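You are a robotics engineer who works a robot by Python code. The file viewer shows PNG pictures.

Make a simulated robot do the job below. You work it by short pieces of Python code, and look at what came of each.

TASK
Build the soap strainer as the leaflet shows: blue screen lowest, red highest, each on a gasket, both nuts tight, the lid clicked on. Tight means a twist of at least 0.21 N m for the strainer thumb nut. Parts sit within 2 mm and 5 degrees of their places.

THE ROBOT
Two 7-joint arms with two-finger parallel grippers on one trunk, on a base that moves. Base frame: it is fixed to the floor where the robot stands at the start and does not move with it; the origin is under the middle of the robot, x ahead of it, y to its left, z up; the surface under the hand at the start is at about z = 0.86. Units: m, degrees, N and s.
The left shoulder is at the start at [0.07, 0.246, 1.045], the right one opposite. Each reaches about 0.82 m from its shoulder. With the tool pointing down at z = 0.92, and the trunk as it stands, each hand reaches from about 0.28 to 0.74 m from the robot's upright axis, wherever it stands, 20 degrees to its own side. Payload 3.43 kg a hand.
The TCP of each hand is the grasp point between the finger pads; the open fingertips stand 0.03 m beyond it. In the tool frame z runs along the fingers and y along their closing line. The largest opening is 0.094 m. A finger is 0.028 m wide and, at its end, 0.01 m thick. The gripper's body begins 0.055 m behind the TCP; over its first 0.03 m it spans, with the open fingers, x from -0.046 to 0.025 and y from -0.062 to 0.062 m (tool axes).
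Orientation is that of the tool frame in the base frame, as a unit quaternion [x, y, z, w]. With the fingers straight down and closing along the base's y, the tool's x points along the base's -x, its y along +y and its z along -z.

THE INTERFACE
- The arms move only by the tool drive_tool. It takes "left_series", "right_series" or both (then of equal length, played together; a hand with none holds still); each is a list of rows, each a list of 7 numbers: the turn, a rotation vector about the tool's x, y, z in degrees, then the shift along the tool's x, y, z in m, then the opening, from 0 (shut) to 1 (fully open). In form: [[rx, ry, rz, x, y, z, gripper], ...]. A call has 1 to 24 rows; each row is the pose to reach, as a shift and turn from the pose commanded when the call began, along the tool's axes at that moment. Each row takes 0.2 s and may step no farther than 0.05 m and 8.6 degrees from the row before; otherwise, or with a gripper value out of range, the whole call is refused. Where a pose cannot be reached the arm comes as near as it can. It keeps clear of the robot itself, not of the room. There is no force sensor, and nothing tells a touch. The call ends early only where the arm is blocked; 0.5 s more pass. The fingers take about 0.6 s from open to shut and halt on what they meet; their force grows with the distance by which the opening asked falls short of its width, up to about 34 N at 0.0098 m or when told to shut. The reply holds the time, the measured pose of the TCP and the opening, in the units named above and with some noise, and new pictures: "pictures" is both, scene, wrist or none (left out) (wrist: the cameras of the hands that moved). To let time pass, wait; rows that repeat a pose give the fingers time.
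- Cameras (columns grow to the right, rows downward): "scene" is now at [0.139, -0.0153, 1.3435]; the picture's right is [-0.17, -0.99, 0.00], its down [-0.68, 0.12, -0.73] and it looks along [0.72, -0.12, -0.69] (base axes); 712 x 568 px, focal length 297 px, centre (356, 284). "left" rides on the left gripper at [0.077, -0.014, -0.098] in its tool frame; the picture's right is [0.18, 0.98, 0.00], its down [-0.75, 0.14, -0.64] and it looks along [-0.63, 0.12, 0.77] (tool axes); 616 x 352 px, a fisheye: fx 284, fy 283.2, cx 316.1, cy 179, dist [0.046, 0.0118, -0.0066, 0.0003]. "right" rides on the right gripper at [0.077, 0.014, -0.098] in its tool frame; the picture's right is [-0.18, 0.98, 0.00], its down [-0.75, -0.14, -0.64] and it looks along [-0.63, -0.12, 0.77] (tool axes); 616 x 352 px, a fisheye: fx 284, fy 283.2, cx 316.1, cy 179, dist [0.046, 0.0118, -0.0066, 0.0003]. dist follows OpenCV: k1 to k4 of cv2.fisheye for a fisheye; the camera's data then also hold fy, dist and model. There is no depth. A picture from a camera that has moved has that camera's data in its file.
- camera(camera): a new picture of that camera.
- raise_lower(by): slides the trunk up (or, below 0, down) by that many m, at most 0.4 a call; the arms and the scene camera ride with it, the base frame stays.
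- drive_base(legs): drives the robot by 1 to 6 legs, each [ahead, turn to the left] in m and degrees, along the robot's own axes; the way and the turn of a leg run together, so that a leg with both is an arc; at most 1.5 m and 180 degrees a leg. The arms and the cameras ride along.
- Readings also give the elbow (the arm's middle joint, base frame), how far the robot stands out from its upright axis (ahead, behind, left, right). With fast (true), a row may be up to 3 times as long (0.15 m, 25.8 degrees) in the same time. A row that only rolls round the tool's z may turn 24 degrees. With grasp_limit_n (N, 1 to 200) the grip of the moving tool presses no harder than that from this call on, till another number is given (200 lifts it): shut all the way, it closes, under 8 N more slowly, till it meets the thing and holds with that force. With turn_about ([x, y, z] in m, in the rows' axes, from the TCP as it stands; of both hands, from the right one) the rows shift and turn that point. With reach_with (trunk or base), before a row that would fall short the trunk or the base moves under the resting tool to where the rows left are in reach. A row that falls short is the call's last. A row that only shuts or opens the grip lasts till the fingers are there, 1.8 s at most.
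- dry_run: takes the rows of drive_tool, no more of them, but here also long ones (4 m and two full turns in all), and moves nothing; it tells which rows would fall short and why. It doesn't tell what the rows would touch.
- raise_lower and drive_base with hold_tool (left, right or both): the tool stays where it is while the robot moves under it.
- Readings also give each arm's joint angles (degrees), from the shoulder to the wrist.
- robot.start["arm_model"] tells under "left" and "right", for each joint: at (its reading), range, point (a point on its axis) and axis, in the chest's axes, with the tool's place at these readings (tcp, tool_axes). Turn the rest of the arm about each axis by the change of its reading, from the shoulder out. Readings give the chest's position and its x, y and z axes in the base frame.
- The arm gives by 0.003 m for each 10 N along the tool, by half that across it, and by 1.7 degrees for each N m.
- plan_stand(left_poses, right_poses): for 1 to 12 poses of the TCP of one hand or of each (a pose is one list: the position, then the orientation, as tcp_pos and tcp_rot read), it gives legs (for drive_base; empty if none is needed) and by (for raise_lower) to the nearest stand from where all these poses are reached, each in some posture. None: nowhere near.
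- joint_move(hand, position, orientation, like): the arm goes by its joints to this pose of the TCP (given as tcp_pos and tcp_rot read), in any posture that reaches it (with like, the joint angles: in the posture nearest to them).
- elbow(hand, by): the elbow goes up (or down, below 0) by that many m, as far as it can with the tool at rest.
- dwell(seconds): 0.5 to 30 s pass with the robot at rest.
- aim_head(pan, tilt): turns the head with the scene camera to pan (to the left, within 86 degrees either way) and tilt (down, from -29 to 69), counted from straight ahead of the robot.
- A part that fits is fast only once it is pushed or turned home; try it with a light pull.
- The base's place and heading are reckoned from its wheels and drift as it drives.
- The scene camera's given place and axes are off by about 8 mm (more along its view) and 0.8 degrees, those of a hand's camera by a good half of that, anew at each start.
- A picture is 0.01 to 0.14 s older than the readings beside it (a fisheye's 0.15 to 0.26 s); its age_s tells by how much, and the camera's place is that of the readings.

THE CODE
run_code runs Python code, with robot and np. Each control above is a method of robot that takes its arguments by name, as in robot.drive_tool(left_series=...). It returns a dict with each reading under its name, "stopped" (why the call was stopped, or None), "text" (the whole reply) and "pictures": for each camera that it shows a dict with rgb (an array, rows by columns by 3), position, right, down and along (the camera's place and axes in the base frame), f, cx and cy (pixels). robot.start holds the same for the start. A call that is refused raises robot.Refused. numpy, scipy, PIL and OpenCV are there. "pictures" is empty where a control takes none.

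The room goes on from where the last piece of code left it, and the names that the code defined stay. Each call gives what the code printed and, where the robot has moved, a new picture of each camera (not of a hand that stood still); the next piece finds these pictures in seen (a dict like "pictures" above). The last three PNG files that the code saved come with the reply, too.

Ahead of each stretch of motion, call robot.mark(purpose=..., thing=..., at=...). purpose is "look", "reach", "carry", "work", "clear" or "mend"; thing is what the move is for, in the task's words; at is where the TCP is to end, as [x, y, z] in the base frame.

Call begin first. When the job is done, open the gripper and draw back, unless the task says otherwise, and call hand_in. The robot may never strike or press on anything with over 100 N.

Request:
begin()

```text
The code runs in /workdir/runs/start0.
t: 0.0
left_tcp_pos: [0.5542, 0.1596, 1.2002]
left_tcp_rot: [0.001, 1.0, 0.0, 0.0]
left_opening: 0.0941
left_joint angles: [148.6, -2.2, 15.7, 44.4, 41.9, -132.1, 61.3]
left_elbow: [0.2445, 0.2271, 1.2775]
right_tcp_pos: [0.4792, -0.3392, 1.2014]
right_tcp_rot: [0.0, 1.0, 0.0, 0.0]
right_opening: 0.0941
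right_joint angles: [168.0, 3.0, -12.3, 70.6, 40.5, -119.8, 28.1]
right_elbow: [0.1611, -0.2687, 1.3247]
trunk travel left (down, up): [-0.625, 0.215]
robot x, y, heading: [0.0033, -0.0033, -0.1]
stands out: [0.613, 0.272, 0.309, 0.402]
chest position: [-0.0005, -0.0003, 1.044]
chest axes: [[1.0, 0.0, -0.0001], [0.0, 1.0, 0.0001], [0.0001, -0.0001, 1.0]]
head pan, tilt: [-9.7, 43.4]
at 0 s; pictures: scene, right, left
```

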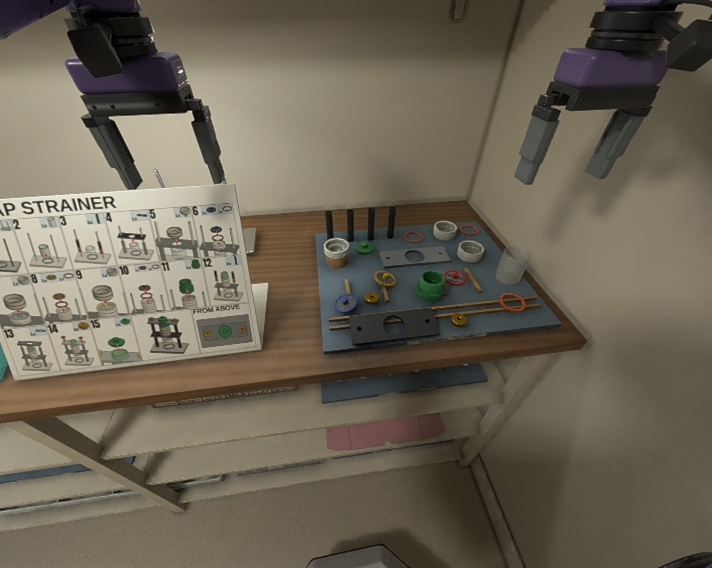

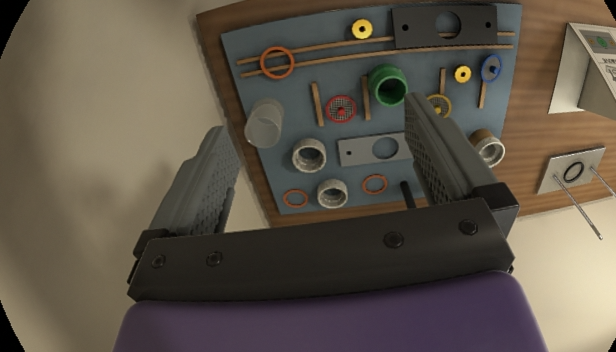

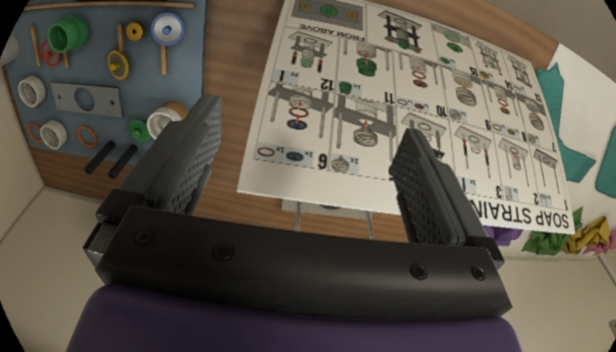

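```python
from PIL import Image
import cv2, os
print(os.getcwd())
print(robot.start.keys())
for k,v in robot.start['pictures'].items():
    print(k,{a:b for a,b in v.items() if a!='rgb'})
def crop(p,box,s,name):
    im=Image.fromarray(p['rgb'] if isinstance(p,dict) else p).crop(box)
    im=im.resize((int(im.width*s),int(im.height*s)),Image.LANCZOS); im.save(name)
P=robot.start['pictures']
crop(P['scene'],(0,170,290,390),5,'a.png')
crop(P['scene'],(300,190,580,370),5,'b.png')
crop(P['right'],(200,0,616,250),3.5,'c.png')
print(robot.start['arm_model'])
```

```text
/workdir/runs/start0
dict_keys(['stopped', 'text', 't', 'left_tcp_pos', 'left_tcp_rot', 'left_opening', 'left_joint angles', 'left_elbow', 'right_tcp_pos', 'right_tcp_rot', 'right_opening', 'right_joint angles', 'right_elbow', 'trunk travel left (down, up)', 'robot x, y, heading', 'stands out', 'chest position', 'chest axes', 'head pan, tilt', 'pictures', 'arm_model'])
scene {'position': array([ 0.139 , -0.0153,  1.3435]), 'right': array([-0.1687, -0.9857,  0.    ]), 'down': array([-0.6779,  0.116 , -0.7259]), 'along': array([ 0.7155, -0.1224, -0.6878]), 'f': 297.1, 'cx': 356.0, 'cy': 284.0, 'age_s': 0.023}
right {'position': array([ 0.4007, -0.3245,  1.3007]), 'right': array([ 0.1838,  0.983 , -0.0011]), 'down': array([ 0.7542, -0.1403,  0.6415]), 'along': array([ 0.6304, -0.1187, -0.7672]), 'f': 284.0, 'cx': 316.1, 'cy': 179.0, 'fy': 283.2, 'dist': array([ 0.046 ,  0.0118, -0.0066,  0.0003]), 'model': 'fisheye', 'age_s': 0.219}
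left {'position': array([0.4778, 0.1458, 1.2976]), 'right': array([-1.846e-01,  9.828e-01, -1.000e-04]), 'down': array([0.7535, 0.1416, 0.6419]), 'along': array([ 0.6309,  0.1184, -0.7667]), 'f': 284.0, 'cx': 316.1, 'cy': 179.0, 'fy': 283.2, 'dist': array([ 0.046 ,  0.0118, -0.0066,  0.0003]), 'model': 'fisheye', 'age_s': 0.186}
{'left': {'at': [148.59, -2.18, 15.73, 44.35, 41.88, -132.13, 61.35], 'range': [[-66.0, 170.0], [-23.0, 147.0], [-147.0, 147.0], [2.0, 144.0], [-164.0, 164.0], [-164.0, 164.0], [-172.0, 172.0]], 'point': [[0.0699, 0.1771, 0.0001], [0.0699, 0.2463, 0.0001], [0.1151, 0.243, 0.0742], [0.2448, 0.2273, 0.2319], [0.3392, 0.2091, 0.2875], [0.5536, 0.1599, 0.3451], [0.5537, 0.1599, 0.2901]], 'axis': [[0.0, -1.0, 0.0001], [-0.8536, 0.0, 0.521], [-0.5206, 0.0379, -0.8529], [0.2504, 0.9619, -0.1101], [-0.9429, 0.2165, -0.2532], [-0.7601, -0.4152, 0.4999], [-0.0004, 0.0, 1.0]], 'slides': [False, False, False, False, False, False, False], 'tcp': [0.5537, 0.1599, 0.1551], 'tool_axes': [[-1.0, -0.0001, -0.0004], [-0.0001, 1.0, 0.0], [0.0004, 0.0, -1.0]]}, 'right': {'at': [168.03, 2.95, -12.28, 70.62, 40.51, -119.82, 28.14], 'range': [[-66.0, 170.0], [-23.0, 147.0], [-147.0, 147.0], [2.0, 144.0], [-164.0, 164.0], [-164.0, 164.0], [-172.0, 172.0]], 'point': [[0.0699, -0.177, 0.0001], [0.0699, -0.2462, 0.0001], [0.0878, -0.2507, 0.085], [0.1581, -0.2674, 0.2767], [0.2581, -0.29, 0.3193], [0.4783, -0.3395, 0.3472], [0.4783, -0.3395, 0.2922]], 'axis': [[0.0, -1.0, 0.0001], [0.9783, 0.0, -0.2072], [0.2069, -0.0514, 0.977], [0.2186, 0.9758, 0.0051], [0.9683, -0.2175, 0.1231], [0.4086, -0.7636, -0.5], [0.0004, 0.0, -1.0]], 'slides': [False, False, False, False, False, False, False], 'tcp': [0.4784, -0.3395, 0.1572], 'tool_axes': [[-1.0, 0.0, -0.0004], [0.0, 1.0, 0.0],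 [0.0004, 0.0, -1.0]]}}
at 0 s; pictures: a.png, b.png, c.png
```

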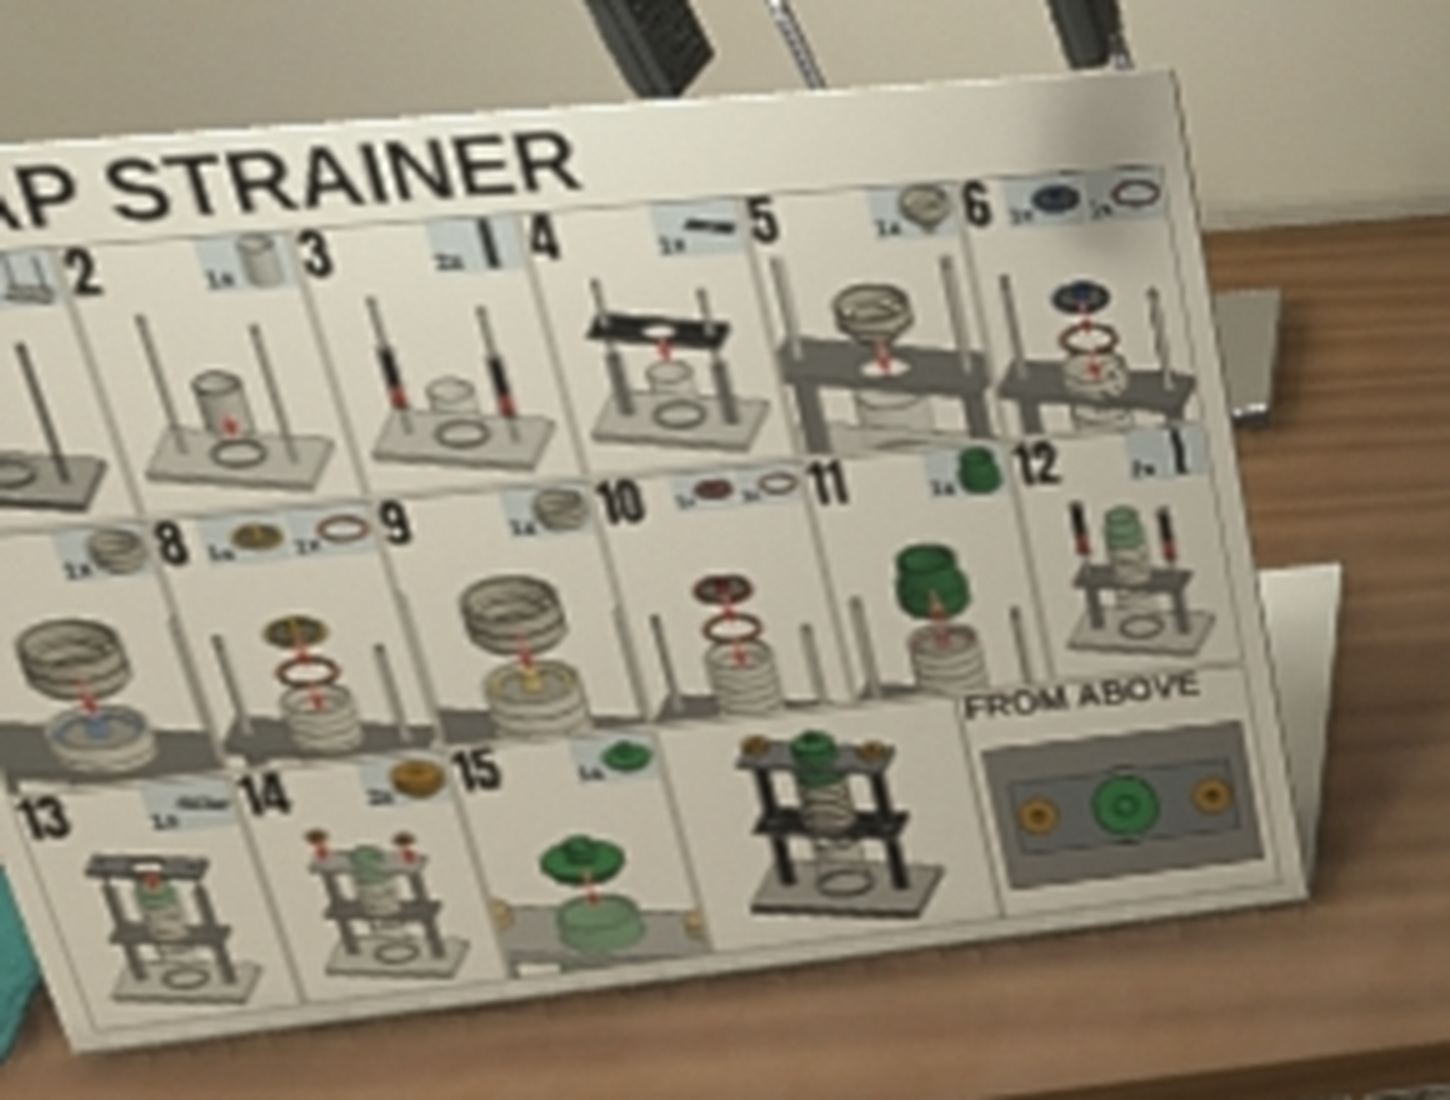

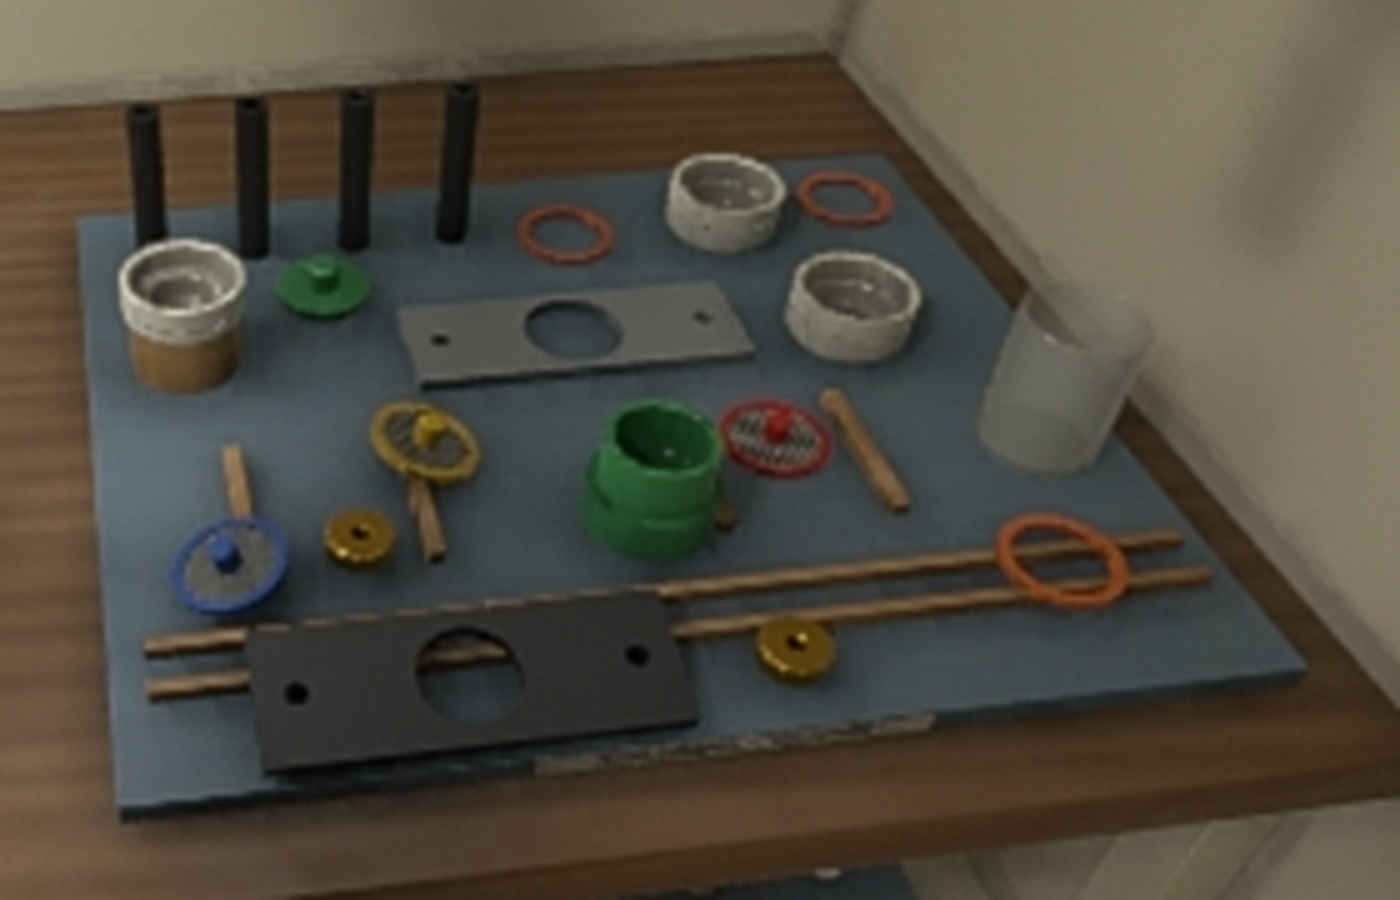

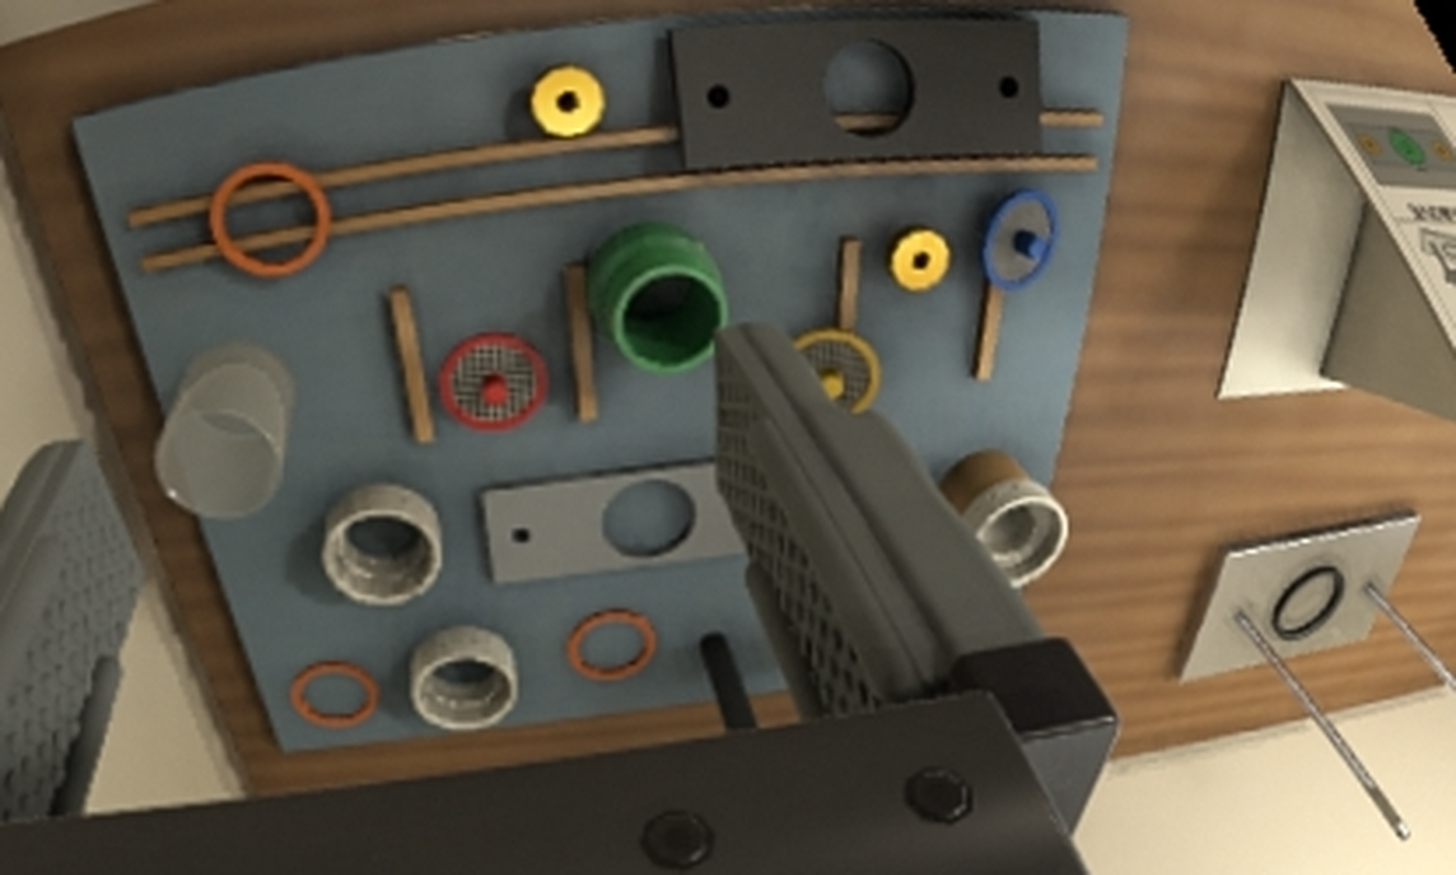

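```python
from scipy.spatial.transform import Rotation as Rot
def grab(cam,n=6):
    acc=None; ps=[]
    for i in range(n):
        r=robot.camera(camera=cam); p=r['pictures'][cam]
        ps.append(p)
    q=dict(ps[-1]); q['rgb']=np.mean([p['rgb'].astype(float) for p in ps],0).round().astype(np.uint8)
    for k in ['position','right','down','along']: q[k]=np.mean([p[k] for p in ps],0)
    return q
r=robot.camera(camera='left'); print(r['text'])
S0=grab('scene');L0=grab('left');R0=grab('right')
def ray(p,u,v):
    if p.get('model')=='fisheye':
        K=np.array([[p['f'],0,p['cx']],[0,p['fy'],p['cy']],[0,0,1]])
        xd=(u-p['cx'])/p['f']; yd=(v-p['cy'])/p['fy']; td=np.hypot(xd,yd); th=td; k=p['dist']
        for i in range(10):
            th=td/(1+k[0]*th**2+k[1]*th**4+k[2]*th**6+k[3]*th**8)
        d=np.array([np.sin(th)*xd/max(td,1e-9),np.sin(th)*yd/max(td,1e-9),np.cos(th)])
    else:
        d=np.array([(u-p['cx'])/p['f'],(v-p['cy'])/p['f'],1])
    d=d[0]*p['right']+d[1]*p['down']+d[2]*p['along']
    return d/np.linalg.norm(d)
def proj(p,X):
    X=np.asarray(X,float)-p['position']
    x=X@p['right'];y=X@p['down'];z=X@p['along']
    if p.get('model')=='fisheye':
        r=np.hypot(x,y); th=np.arctan2(r,z);k=p['dist']
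        td=th*(1+k[0]*th**2+k[1]*th**4+k[2]*th**6+k[3]*th**8)
        s=td/np.maximum(r,1e-12)
        return np.stack([p['cx']+p['f']*x*s,p['cy']+p['fy']*y*s],-1)
    return np.stack([p['cx']+p['f']*x/z,p['cy']+p['f']*y/z],-1)
def onz(p,u,v,z):
    d=ray(p,u,v); return p['position']+d*(z-p['position'][2])/d[2]
def tri(obs):
    A=np.zeros((3,3));b=np.zeros(3)
    for p,u,v in obs:
        d=ray(p,u,v);M=np.eye(3)-np.outer(d,d);A+=M;b+=M@p['position']
    X=np.linalg.solve(A,b)
    return X,[np.round(proj(p,X)-[u,v],1) for p,u,v in obs]
def ortho(p,x0,x1,y0,y1,z,res=0.0005,name=None):
    # picture up = +x, left = +y
    xs=np.arange(x1,x0,-res);ys=np.arange(y1,y0,-res)
    X,Y=np.meshgrid(xs,ys,indexing='ij')
    uv=proj(p,np.stack([X,Y,np.full_like(X,z)],-1)).astype(np.float32)
    im=cv2.remap(p['rgb'],uv[...,0],uv[...,1],cv2.INTER_CUBIC)
    if name: Image.fromarray(im).save(name)
    return im
crop(np.rot90(L0['rgb'],2).copy(),(20,100,400,352),4,'a.png')
crop(S0,(0,170,290,390),5,'b.png')
crop(L0,(0,0,240,200),5,'c.png')
```

```text
taken
at 0 s; pictures: a.png, b.png, c.png
```

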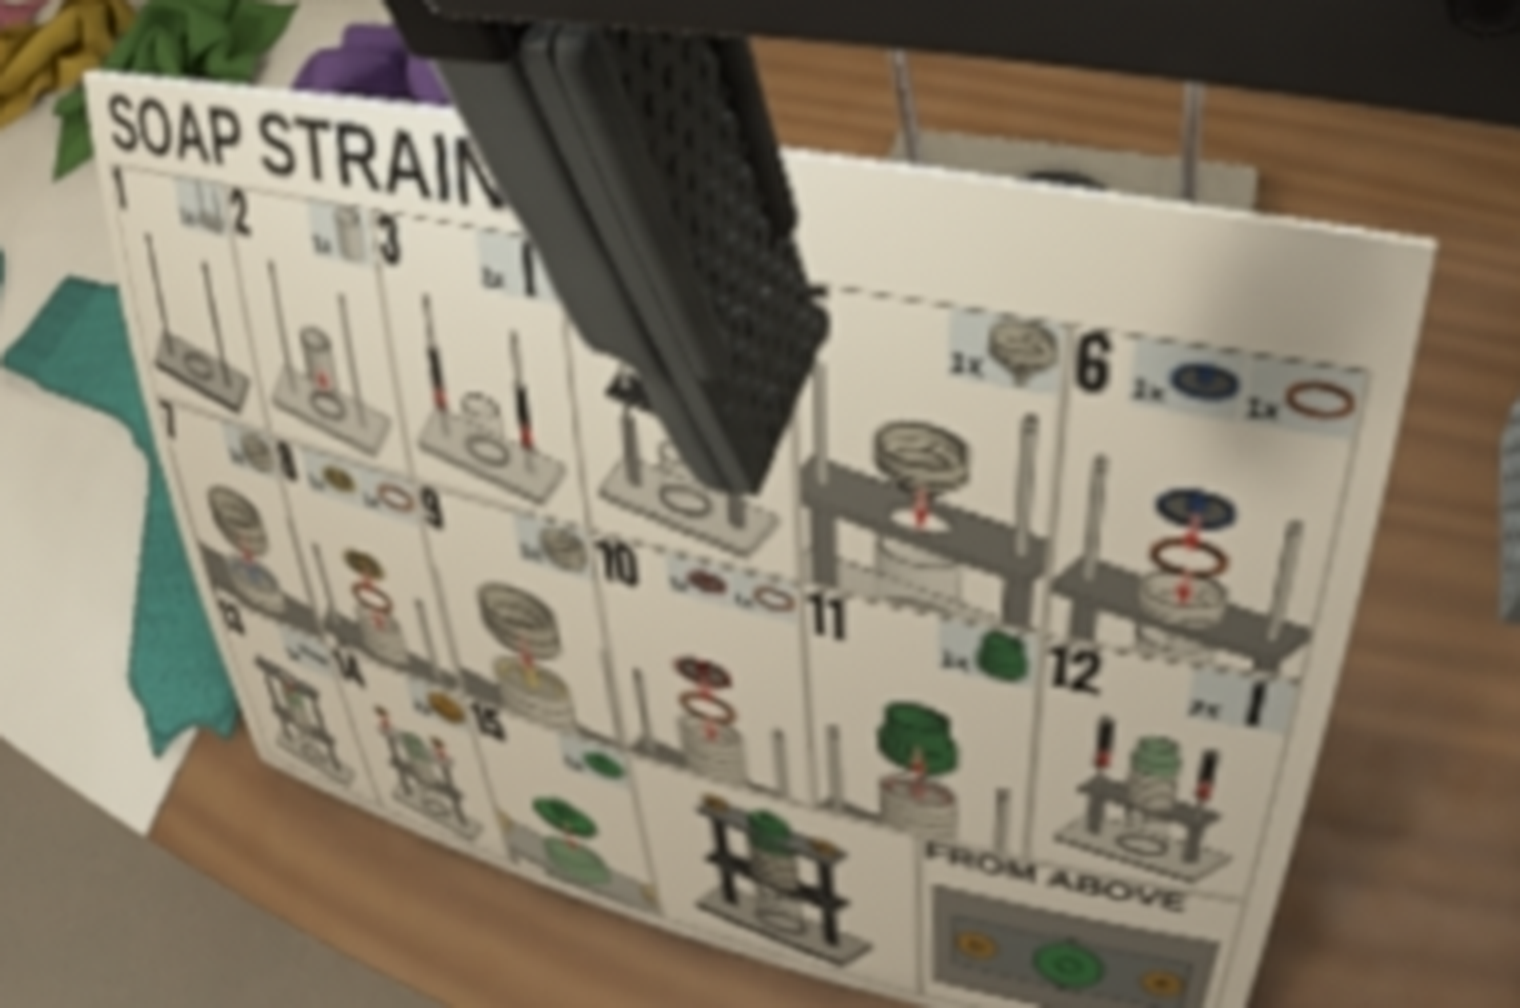

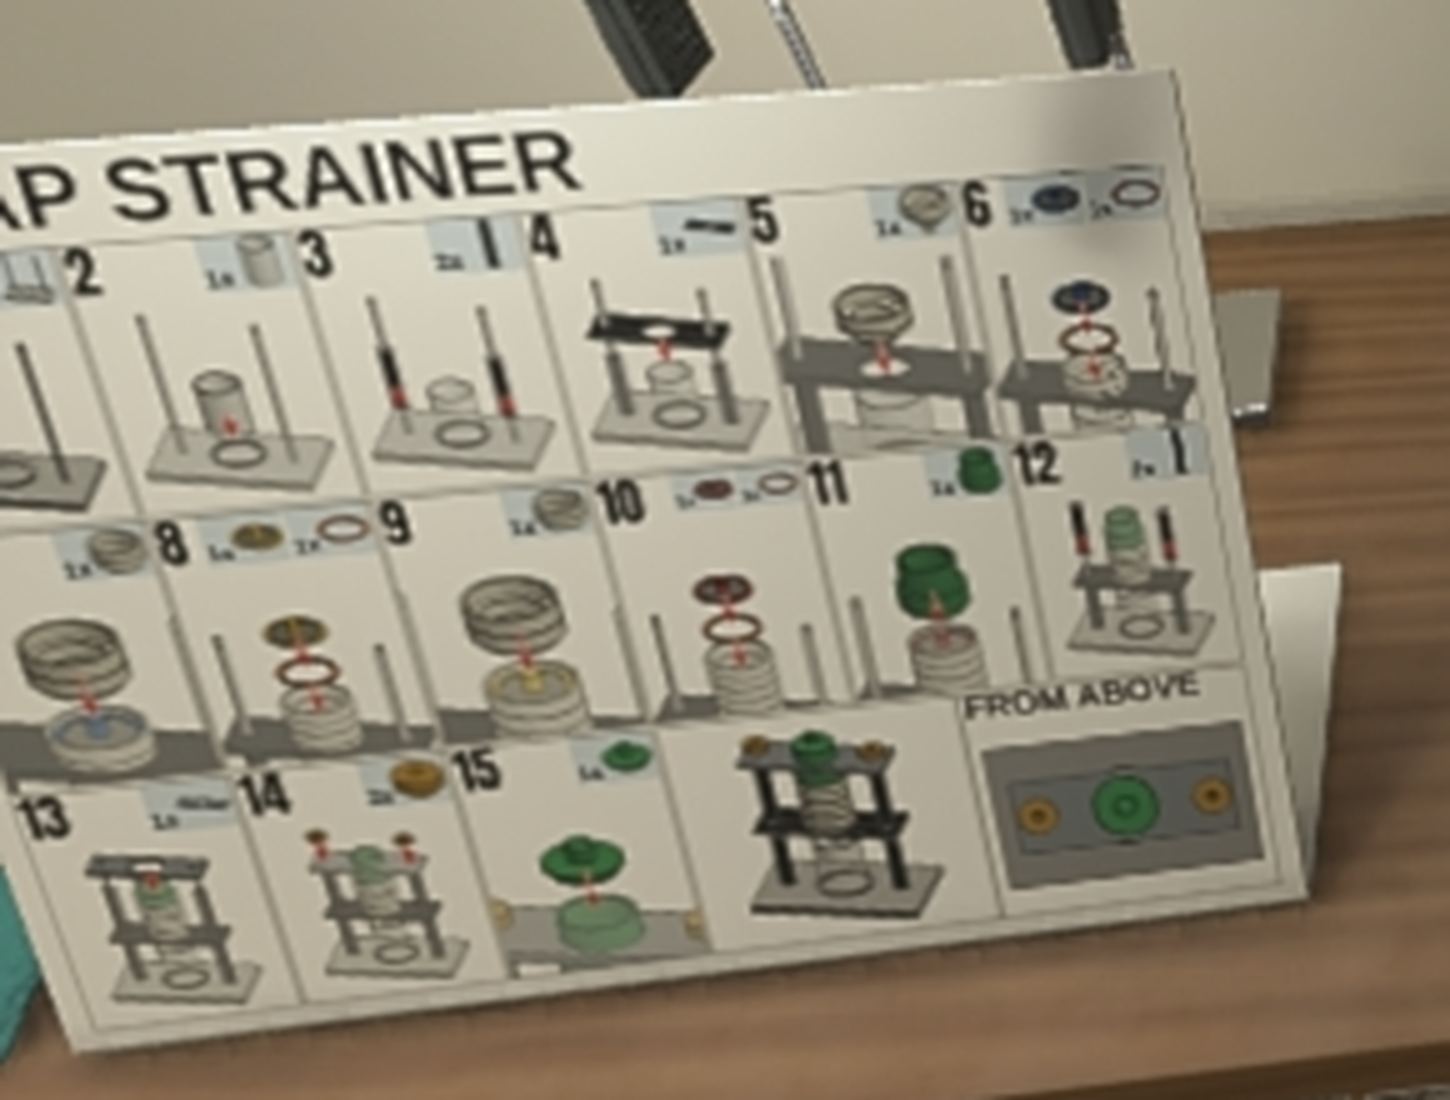

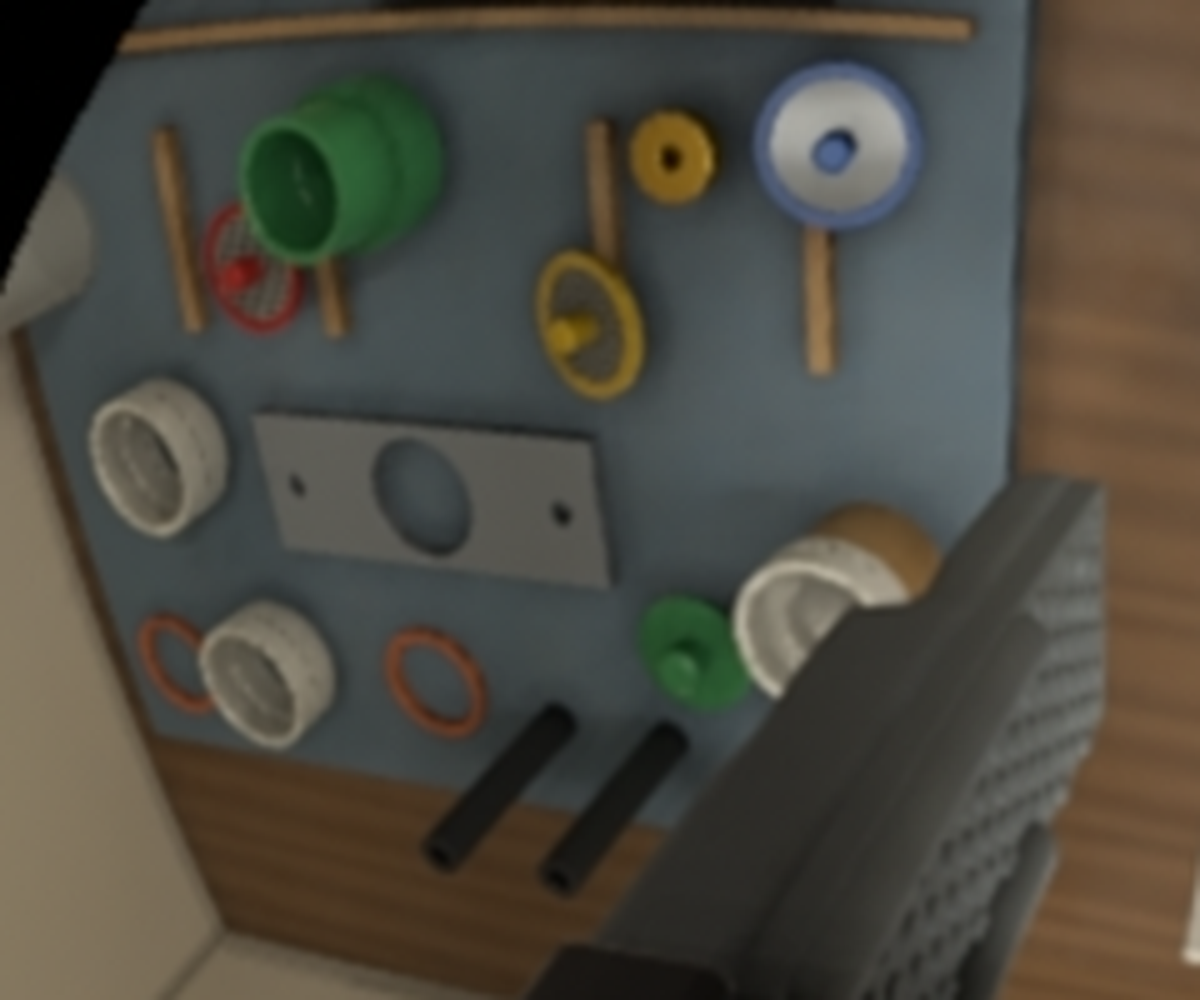

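```python
np.set_printoptions(precision=4,suppress=True,linewidth=150)
def z2(x,y,box,s): return (box[0]+(x+0.5)/s-0.5, box[1]+(y+0.5)/s-0.5)
sb=lambda x,y:(S0,)+z2(x,y,(300,190),5)
rb=lambda x,y:(R0,)+z2(x,y,(200,0),3.5)
lb=lambda x,y:(L0,)+z2(x,y,(0,0),5)
pts={'nut1':[sb(360,533),rb(921,261),lb(672,158)],
'nut2':[sb(797,641),rb(568,101)],
'greyholeR':[sb(703,317),rb(521,535),lb(297,485)],
'greyholeL':[sb(441,340),lb(562,513)],
'darkL':[sb(296,693),rb(1009,87)],
'darkR':[sb(637,655),rb(718,96)],
'tray FL':[sb(120,808),rb(1126,15)],
'tray FR':[sb(1305,668),rb(74,121)],
'tray BR':[sb(882,156),rb(284,751),lb(155,735)],
'sp4 top':[sb(462,89),lb(440,856)],
'sp3 top':[sb(357,95),lb(558,880)],
'gask1':[sb(565,234),rb(612,645),lb(436,682)],
'gask2':[sb(845,199),rb(334,694)],
'gask3':[sb(1062,560),rb(270,220)],
'red':[sb(779,415),rb(495,393),lb(234,278)],
'blue':[sb(224,545),rb(1036,247),lb(832,155)],
'yel':[sb(432,420),rb(832,386),lb(562,337)],
'green':[sb(664,437),rb(669,318),lb(289,190)],
'ring1':[sb(854,283),rb(381,555),lb(140,465)],
'ring2':[sb(726,183),rb(464,686),lb(250,690)],
'lid':[sb(322,264),lb(680,676)],
'funnel':[sb(183,276),rb(1020,532)],
'cup':[sb(1090,318),rb(220,463)],
}
for k,o in pts.items():
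    X,e=tri(o); print(k,X,e)
crop(R0,(516,0,616,260),5,'a.png')
ortho(R0,0.35,0.9,-0.55,0.4,0.865,0.0007,'b.png')
ortho(S0,0.35,0.9,-0.55,0.4,0.865,0.0007,'c.png')
```

```text
nut1 [ 0.5738 -0.1201  0.8847] [array([-1.7, -0. ]), array([-1.3,  2.2]), array([-0.8, -2.8])]
nut2 [ 0.4785 -0.2769  0.8949] [array([-0.8, -0.6]), array([-1., -1.])]
greyholeR [ 0.7016 -0.3244  0.8785] [array([-2.2, -0.1]), array([-1.7,  2.4]), array([-0.6, -2.9])]
greyholeL [ 0.7174 -0.1972  0.8678] [array([ 0., -0.]), array([ 0., -0.])]
darkL [ 0.4892 -0.0806  0.8891] [array([-0.1, -0.1]), array([-0.1, -0.1])]
darkR [ 0.4848 -0.2149  0.8909] [array([-0.5, -0.4]), array([-0.6, -0.6])]
tray FL [ 0.4589 -0.0092  0.8736] [array([0.1, 0.1]), array([0.1, 0.1])]
tray FR [ 0.4457 -0.48    0.8767] [array([-2.5, -0.9]), array([-2.5, -1.5])]
tray BR [ 0.8468 -0.4939  0.8701] [array([-2.5, -0.7]), array([-2.1,  2. ]), array([ 0. , -3.1])]
sp4 top [ 0.8204 -0.2286  0.9525] [array([ 0.2, -0.4]), array([ 0.4, -0.4])]
sp3 top [ 0.8221 -0.1723  0.9529] [array([ 0.1, -0.3]), array([ 0.3, -0.3])]
gask1 [ 0.7922 -0.2806  0.8734] [array([-2. , -0.2]), array([-1.4,  2.4]), array([-0.5, -3. ])]
gask2 [ 0.7783 -0.4396  0.8887] [array([-0.4, -0.5]), array([-0.6, -0.7])]
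gask3 [ 0.5058 -0.4058  0.8905] [array([-1.7, -0.9]), array([-1.9, -1.5])]
red [ 0.6141 -0.3263  0.8855] [array([-2.3,  0.4]), array([-1.6,  2.5]), array([-1.1, -2.4])]
blue [ 0.57   -0.0611  0.8901] [array([-1.5,  0.4]), array([-0.9,  2.9]), array([-0.9, -3. ])]
yel [ 0.6317 -0.1653  0.892 ] [array([-1.8,  0.1]), array([-1.2,  2.9]), array([-0.7, -3.2])]
green [ 0.5727 -0.2497  0.9211] [array([-1.9,  0.1]), array([-1.5,  2.5]), array([-0.8, -2.7])]
ring1 [ 0.686  -0.394   0.9003] [array([-2. ,  0.6]), array([-1.2,  2.6]), array([-0.8, -2.1])]
ring2 [ 0.7872 -0.3674  0.8993] [array([-1.9,  0.1]), array([-1.2,  3.7]), array([-0.2, -3.7])]
lid [ 0.775  -0.146   0.8815] [array([ 0.1, -0.2]), array([ 0.3, -0.2])]
funnel [ 0.7025 -0.0664  0.9312] [array([0.7, 1.2]), array([1. , 1.5])]
cup [ 0.5815 -0.4381  0.9561] [array([-1.5, -0.9]), array([-1.9, -1.7])]
at 0 s; pictures: a.png, b.png, c.png
```

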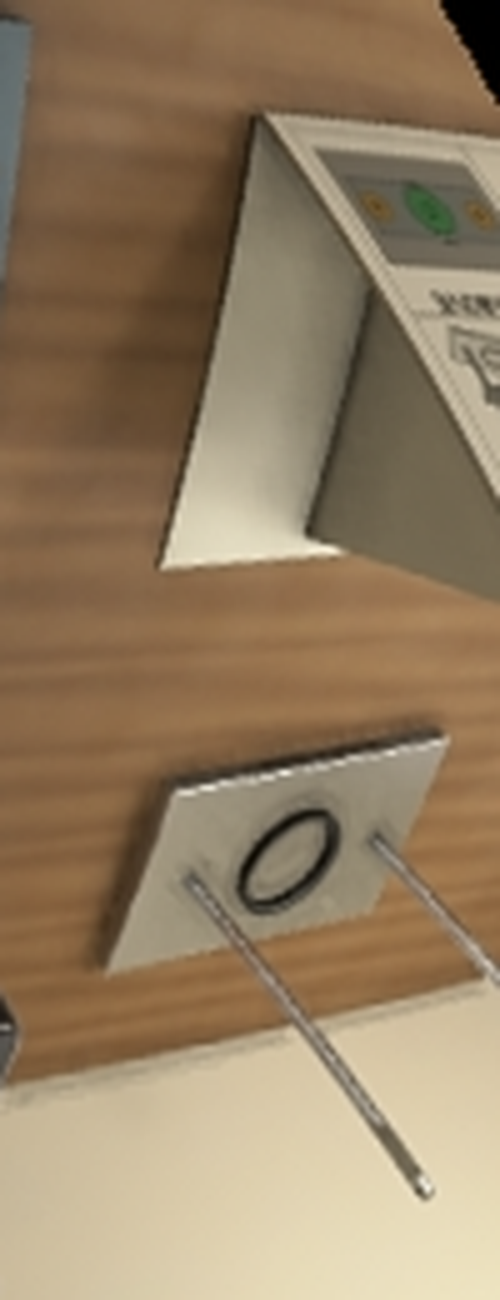

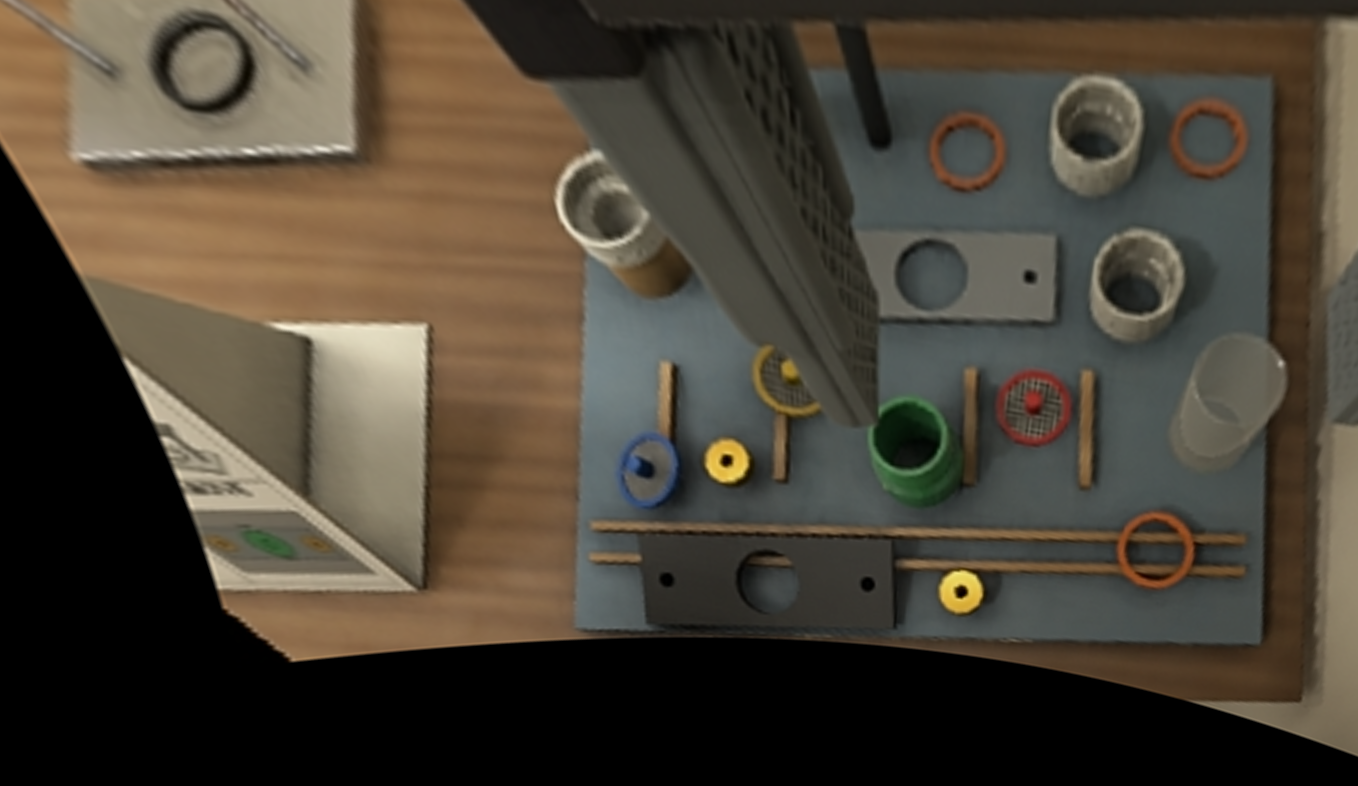

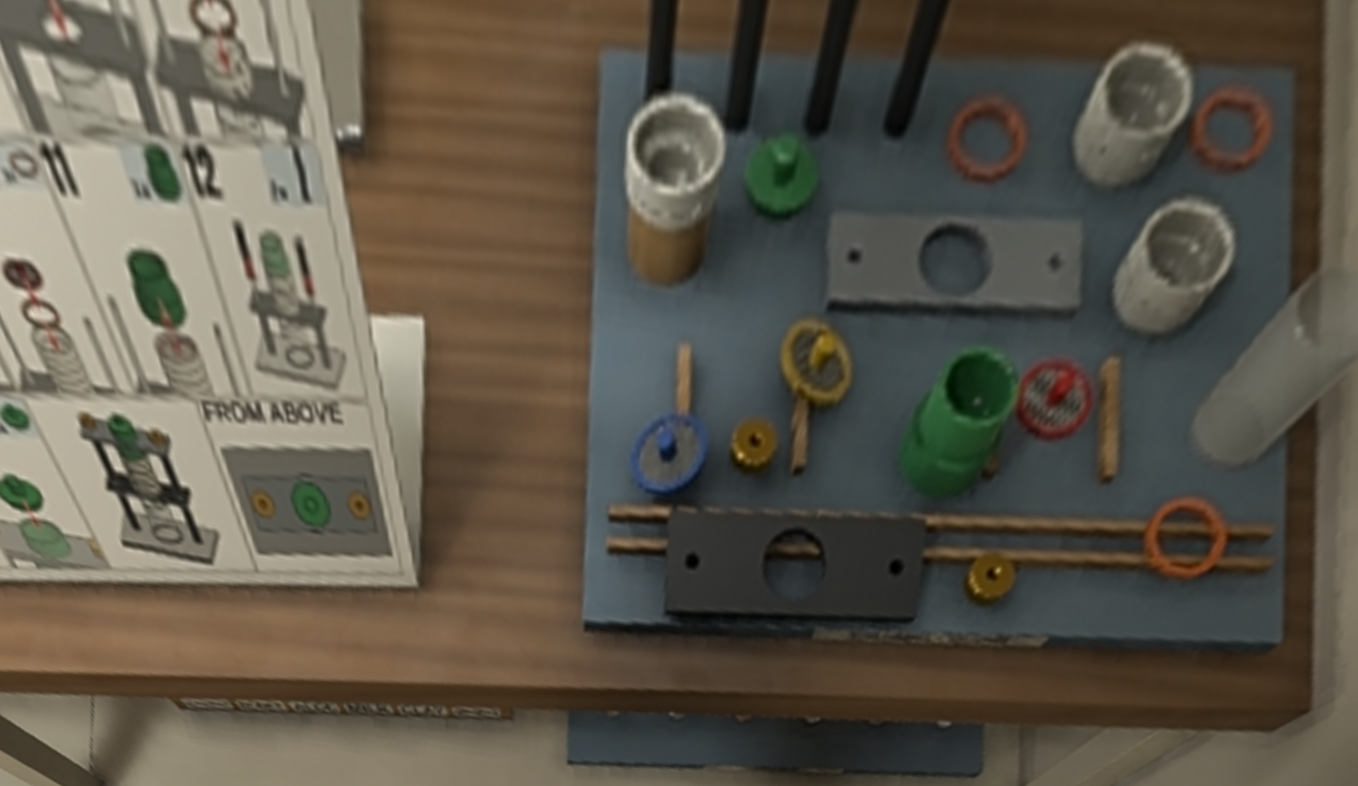

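```python
for n,(u,v) in {'legR':(465,464),'legL':(181,509),'wallfoot':(520,566)}.items(): print(n,onz(S0,u,v,0))
for z in (0.1,0.2,0.3,0.4): print('robot base',z,onz(S0,378,545,z),onz(S0,313,559,z),onz(S0,416,566,z))
for n,(u,v) in {'tFR':(586,342),'tFL':(0,413),'tBR':(467,201),'tBL':(245,216)}.items(): print(n,onz(S0,u,v,0.86))
sa=lambda x,y:(S0,)+z2(x,y,(0,170),5)
ra=lambda x,y:(R0,)+z2(x,y,(516,0),5)
def la(x,y):
    u,v=z2(x,y,(20,100),4); return (L0,615-u,351-v)
print('leaf TR',tri([sa(1173,69),la(1436,243)]))
print('leaf BR',tri([sa(1307,897),ra(262,114)]))
print('leaf BL',tri([sa(75,1050),la(262,765)]))
print('leaf foot',tri([sa(1340,565),ra(162,568)]))
print('plate BR',tri([sa(1281,290),ra(107,971),la(1257,170)]))
print('plate FR',tri([sa(1269,410),ra(177,793)]))
for n,(x,y) in {'rodR':(190,876),'rodL':(376,838),'FL':(448,738),'FR':(177,793),'BR':(107,971),'BL':(372,914),'ring':(290,862)}.items():
    print(n,onz(*ra(x,y),0.872))
d=ray(*ra(427,1190)); print([R0['position']+d*t for t in (0.6,0.7,0.72,0.75,0.8)])
Qd=[0,1,0,0]
for hand in('left','right'):
    for poses in ([[0.855,0.26,0.95],[0.855,0.325,1.2],[0.855,0.195,1.2]],[[0.855,0.26,0.95],[0.855,0.325,1.2],[0.78,-0.44,0.9],[0.49,-0.15,0.9],[0.5,-0.4,0.9]]):
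        try:
            r=robot.plan_stand(**{hand+'_poses':[p+Qd for p in poses]}); print(hand,r['text'])
        except Exception as e: print(e)
```

```text
legR [ 0.4284 -0.5083  0.    ]
legL [0.4663 0.5775 0.    ]
wallfoot [ 0.1184 -0.5582 -0.    ]
robot base 0.1 [ 0.2398 -0.103   0.1   ] [0.2418 0.1014 0.1   ] [ 0.1733 -0.2062  0.1   ]
robot base 0.2 [ 0.2317 -0.0959  0.2   ] [0.2336 0.092  0.2   ] [ 0.1705 -0.1908  0.2   ]
robot base 0.3 [ 0.2236 -0.0889  0.3   ] [0.2253 0.0827 0.3   ] [ 0.1678 -0.1755  0.3   ]
robot base 0.4 [ 0.2155 -0.0818  0.4   ] [0.217  0.0733 0.4   ] [ 0.165  -0.1601  0.4   ]
tFR [ 0.4028 -0.5182  0.86  ]
tFL [0.4395 0.5193 0.86  ]
tBR [ 0.9782 -0.5367  0.86  ]
tBL [1.0044 0.188  0.86  ]
leaf TR (array([0.6499, 0.1074, 1.1204]), [array([-0.3,  0.3]), array([-0.6,  0.4])])
leaf BR (array([0.4878, 0.1069, 0.8665]), [array([0.3, 0.5]), array([0.4, 0.5])])
leaf BL (array([0.4976, 0.5287, 0.8657]), [array([-0.4, -0. ]), array([-0.2, -0.1])])
leaf foot (array([0.6741, 0.1029, 0.8658]), [array([0.2, 0.5]), array([0.3, 0.5])])
plate BR (array([0.9137, 0.1504, 0.8717]), [array([-1.6, -0.2]), array([-0.3,  2.9]), array([-0.6, -3.8])])
plate FR (array([0.7851, 0.141 , 0.8786]), [array([0.1, 0.3]), array([0.2, 0.3])])
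rodR [0.8453 0.1782 0.872 ]
rodL [0.8435 0.3133 0.872 ]
FL [0.783  0.3381 0.872 ]
FR [0.79   0.1472 0.872 ]
BR [0.9025 0.1469 0.872 ]
BL [0.9018 0.343  0.872 ]
ring [0.8487 0.2498 0.872 ]
[array([0.7777, 0.1001, 1.1068]), array([0.8406, 0.1708, 1.0745]), array([0.8531, 0.185 , 1.068 ]), array([0.872 , 0.2062, 1.0583]), array([0.9034, 0.2416, 1.0421])]
left legs: [[0.0, 45.0], [0.2121, 0.0], [0.0, -105.0]]
by: 0.2
left legs: None
by: None
right legs: [[0.0, 56.3], [0.2704, 0.0], [0.0, 3.7]]
by: 0.2
right legs: None
by: None
at 0 s; pictures: scene
```

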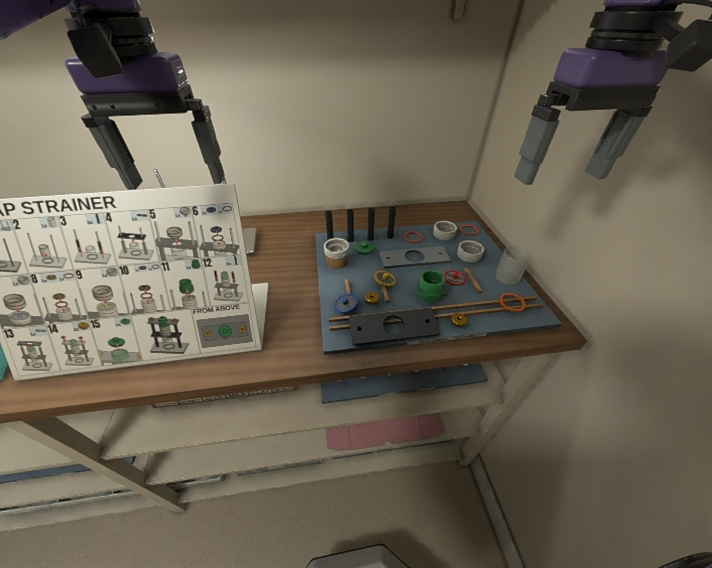

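```python
robot.mark(purpose='look',thing='shelf and leaflet',at=[0.4792,-0.3392,1.2014])
r=robot.aim_head(pan=20,tilt=18); print(r['text'])
S1=grab('scene')
crop(S1,(0,0,712,568),2,'a.png')
```

```text
t: 1.4
left_tcp_pos: [0.5542, 0.1596, 1.2002]
left_tcp_rot: [0.001, 1.0, 0.0, 0.0]
left_opening: 0.0941
left_joint angles: [148.6, -2.2, 15.7, 44.4, 41.9, -132.1, 61.3]
left_elbow: [0.2445, 0.2271, 1.2775]
right_tcp_pos: [0.4793, -0.3391, 1.2014]
right_tcp_rot: [0.0, 1.0, 0.0, 0.0]
right_opening: 0.0941
right_joint angles: [168.0, 3.0, -12.3, 70.6, 40.5, -119.8, 28.1]
right_elbow: [0.1611, -0.2687, 1.3247]
trunk travel left (down, up): [-0.625, 0.215]
robot x, y, heading: [0.0033, -0.0033, -0.1]
stands out: [0.613, 0.272, 0.309, 0.402]
chest position: [-0.0004, -0.0003, 1.044]
chest axes: [[1.0, 0.0, -0.0002], [0.0, 1.0, 0.0001], [0.0002, -0.0001, 1.0]]
head pan, tilt: [19.9, 18.0]
at 1 s; pictures: scene, a.png
```

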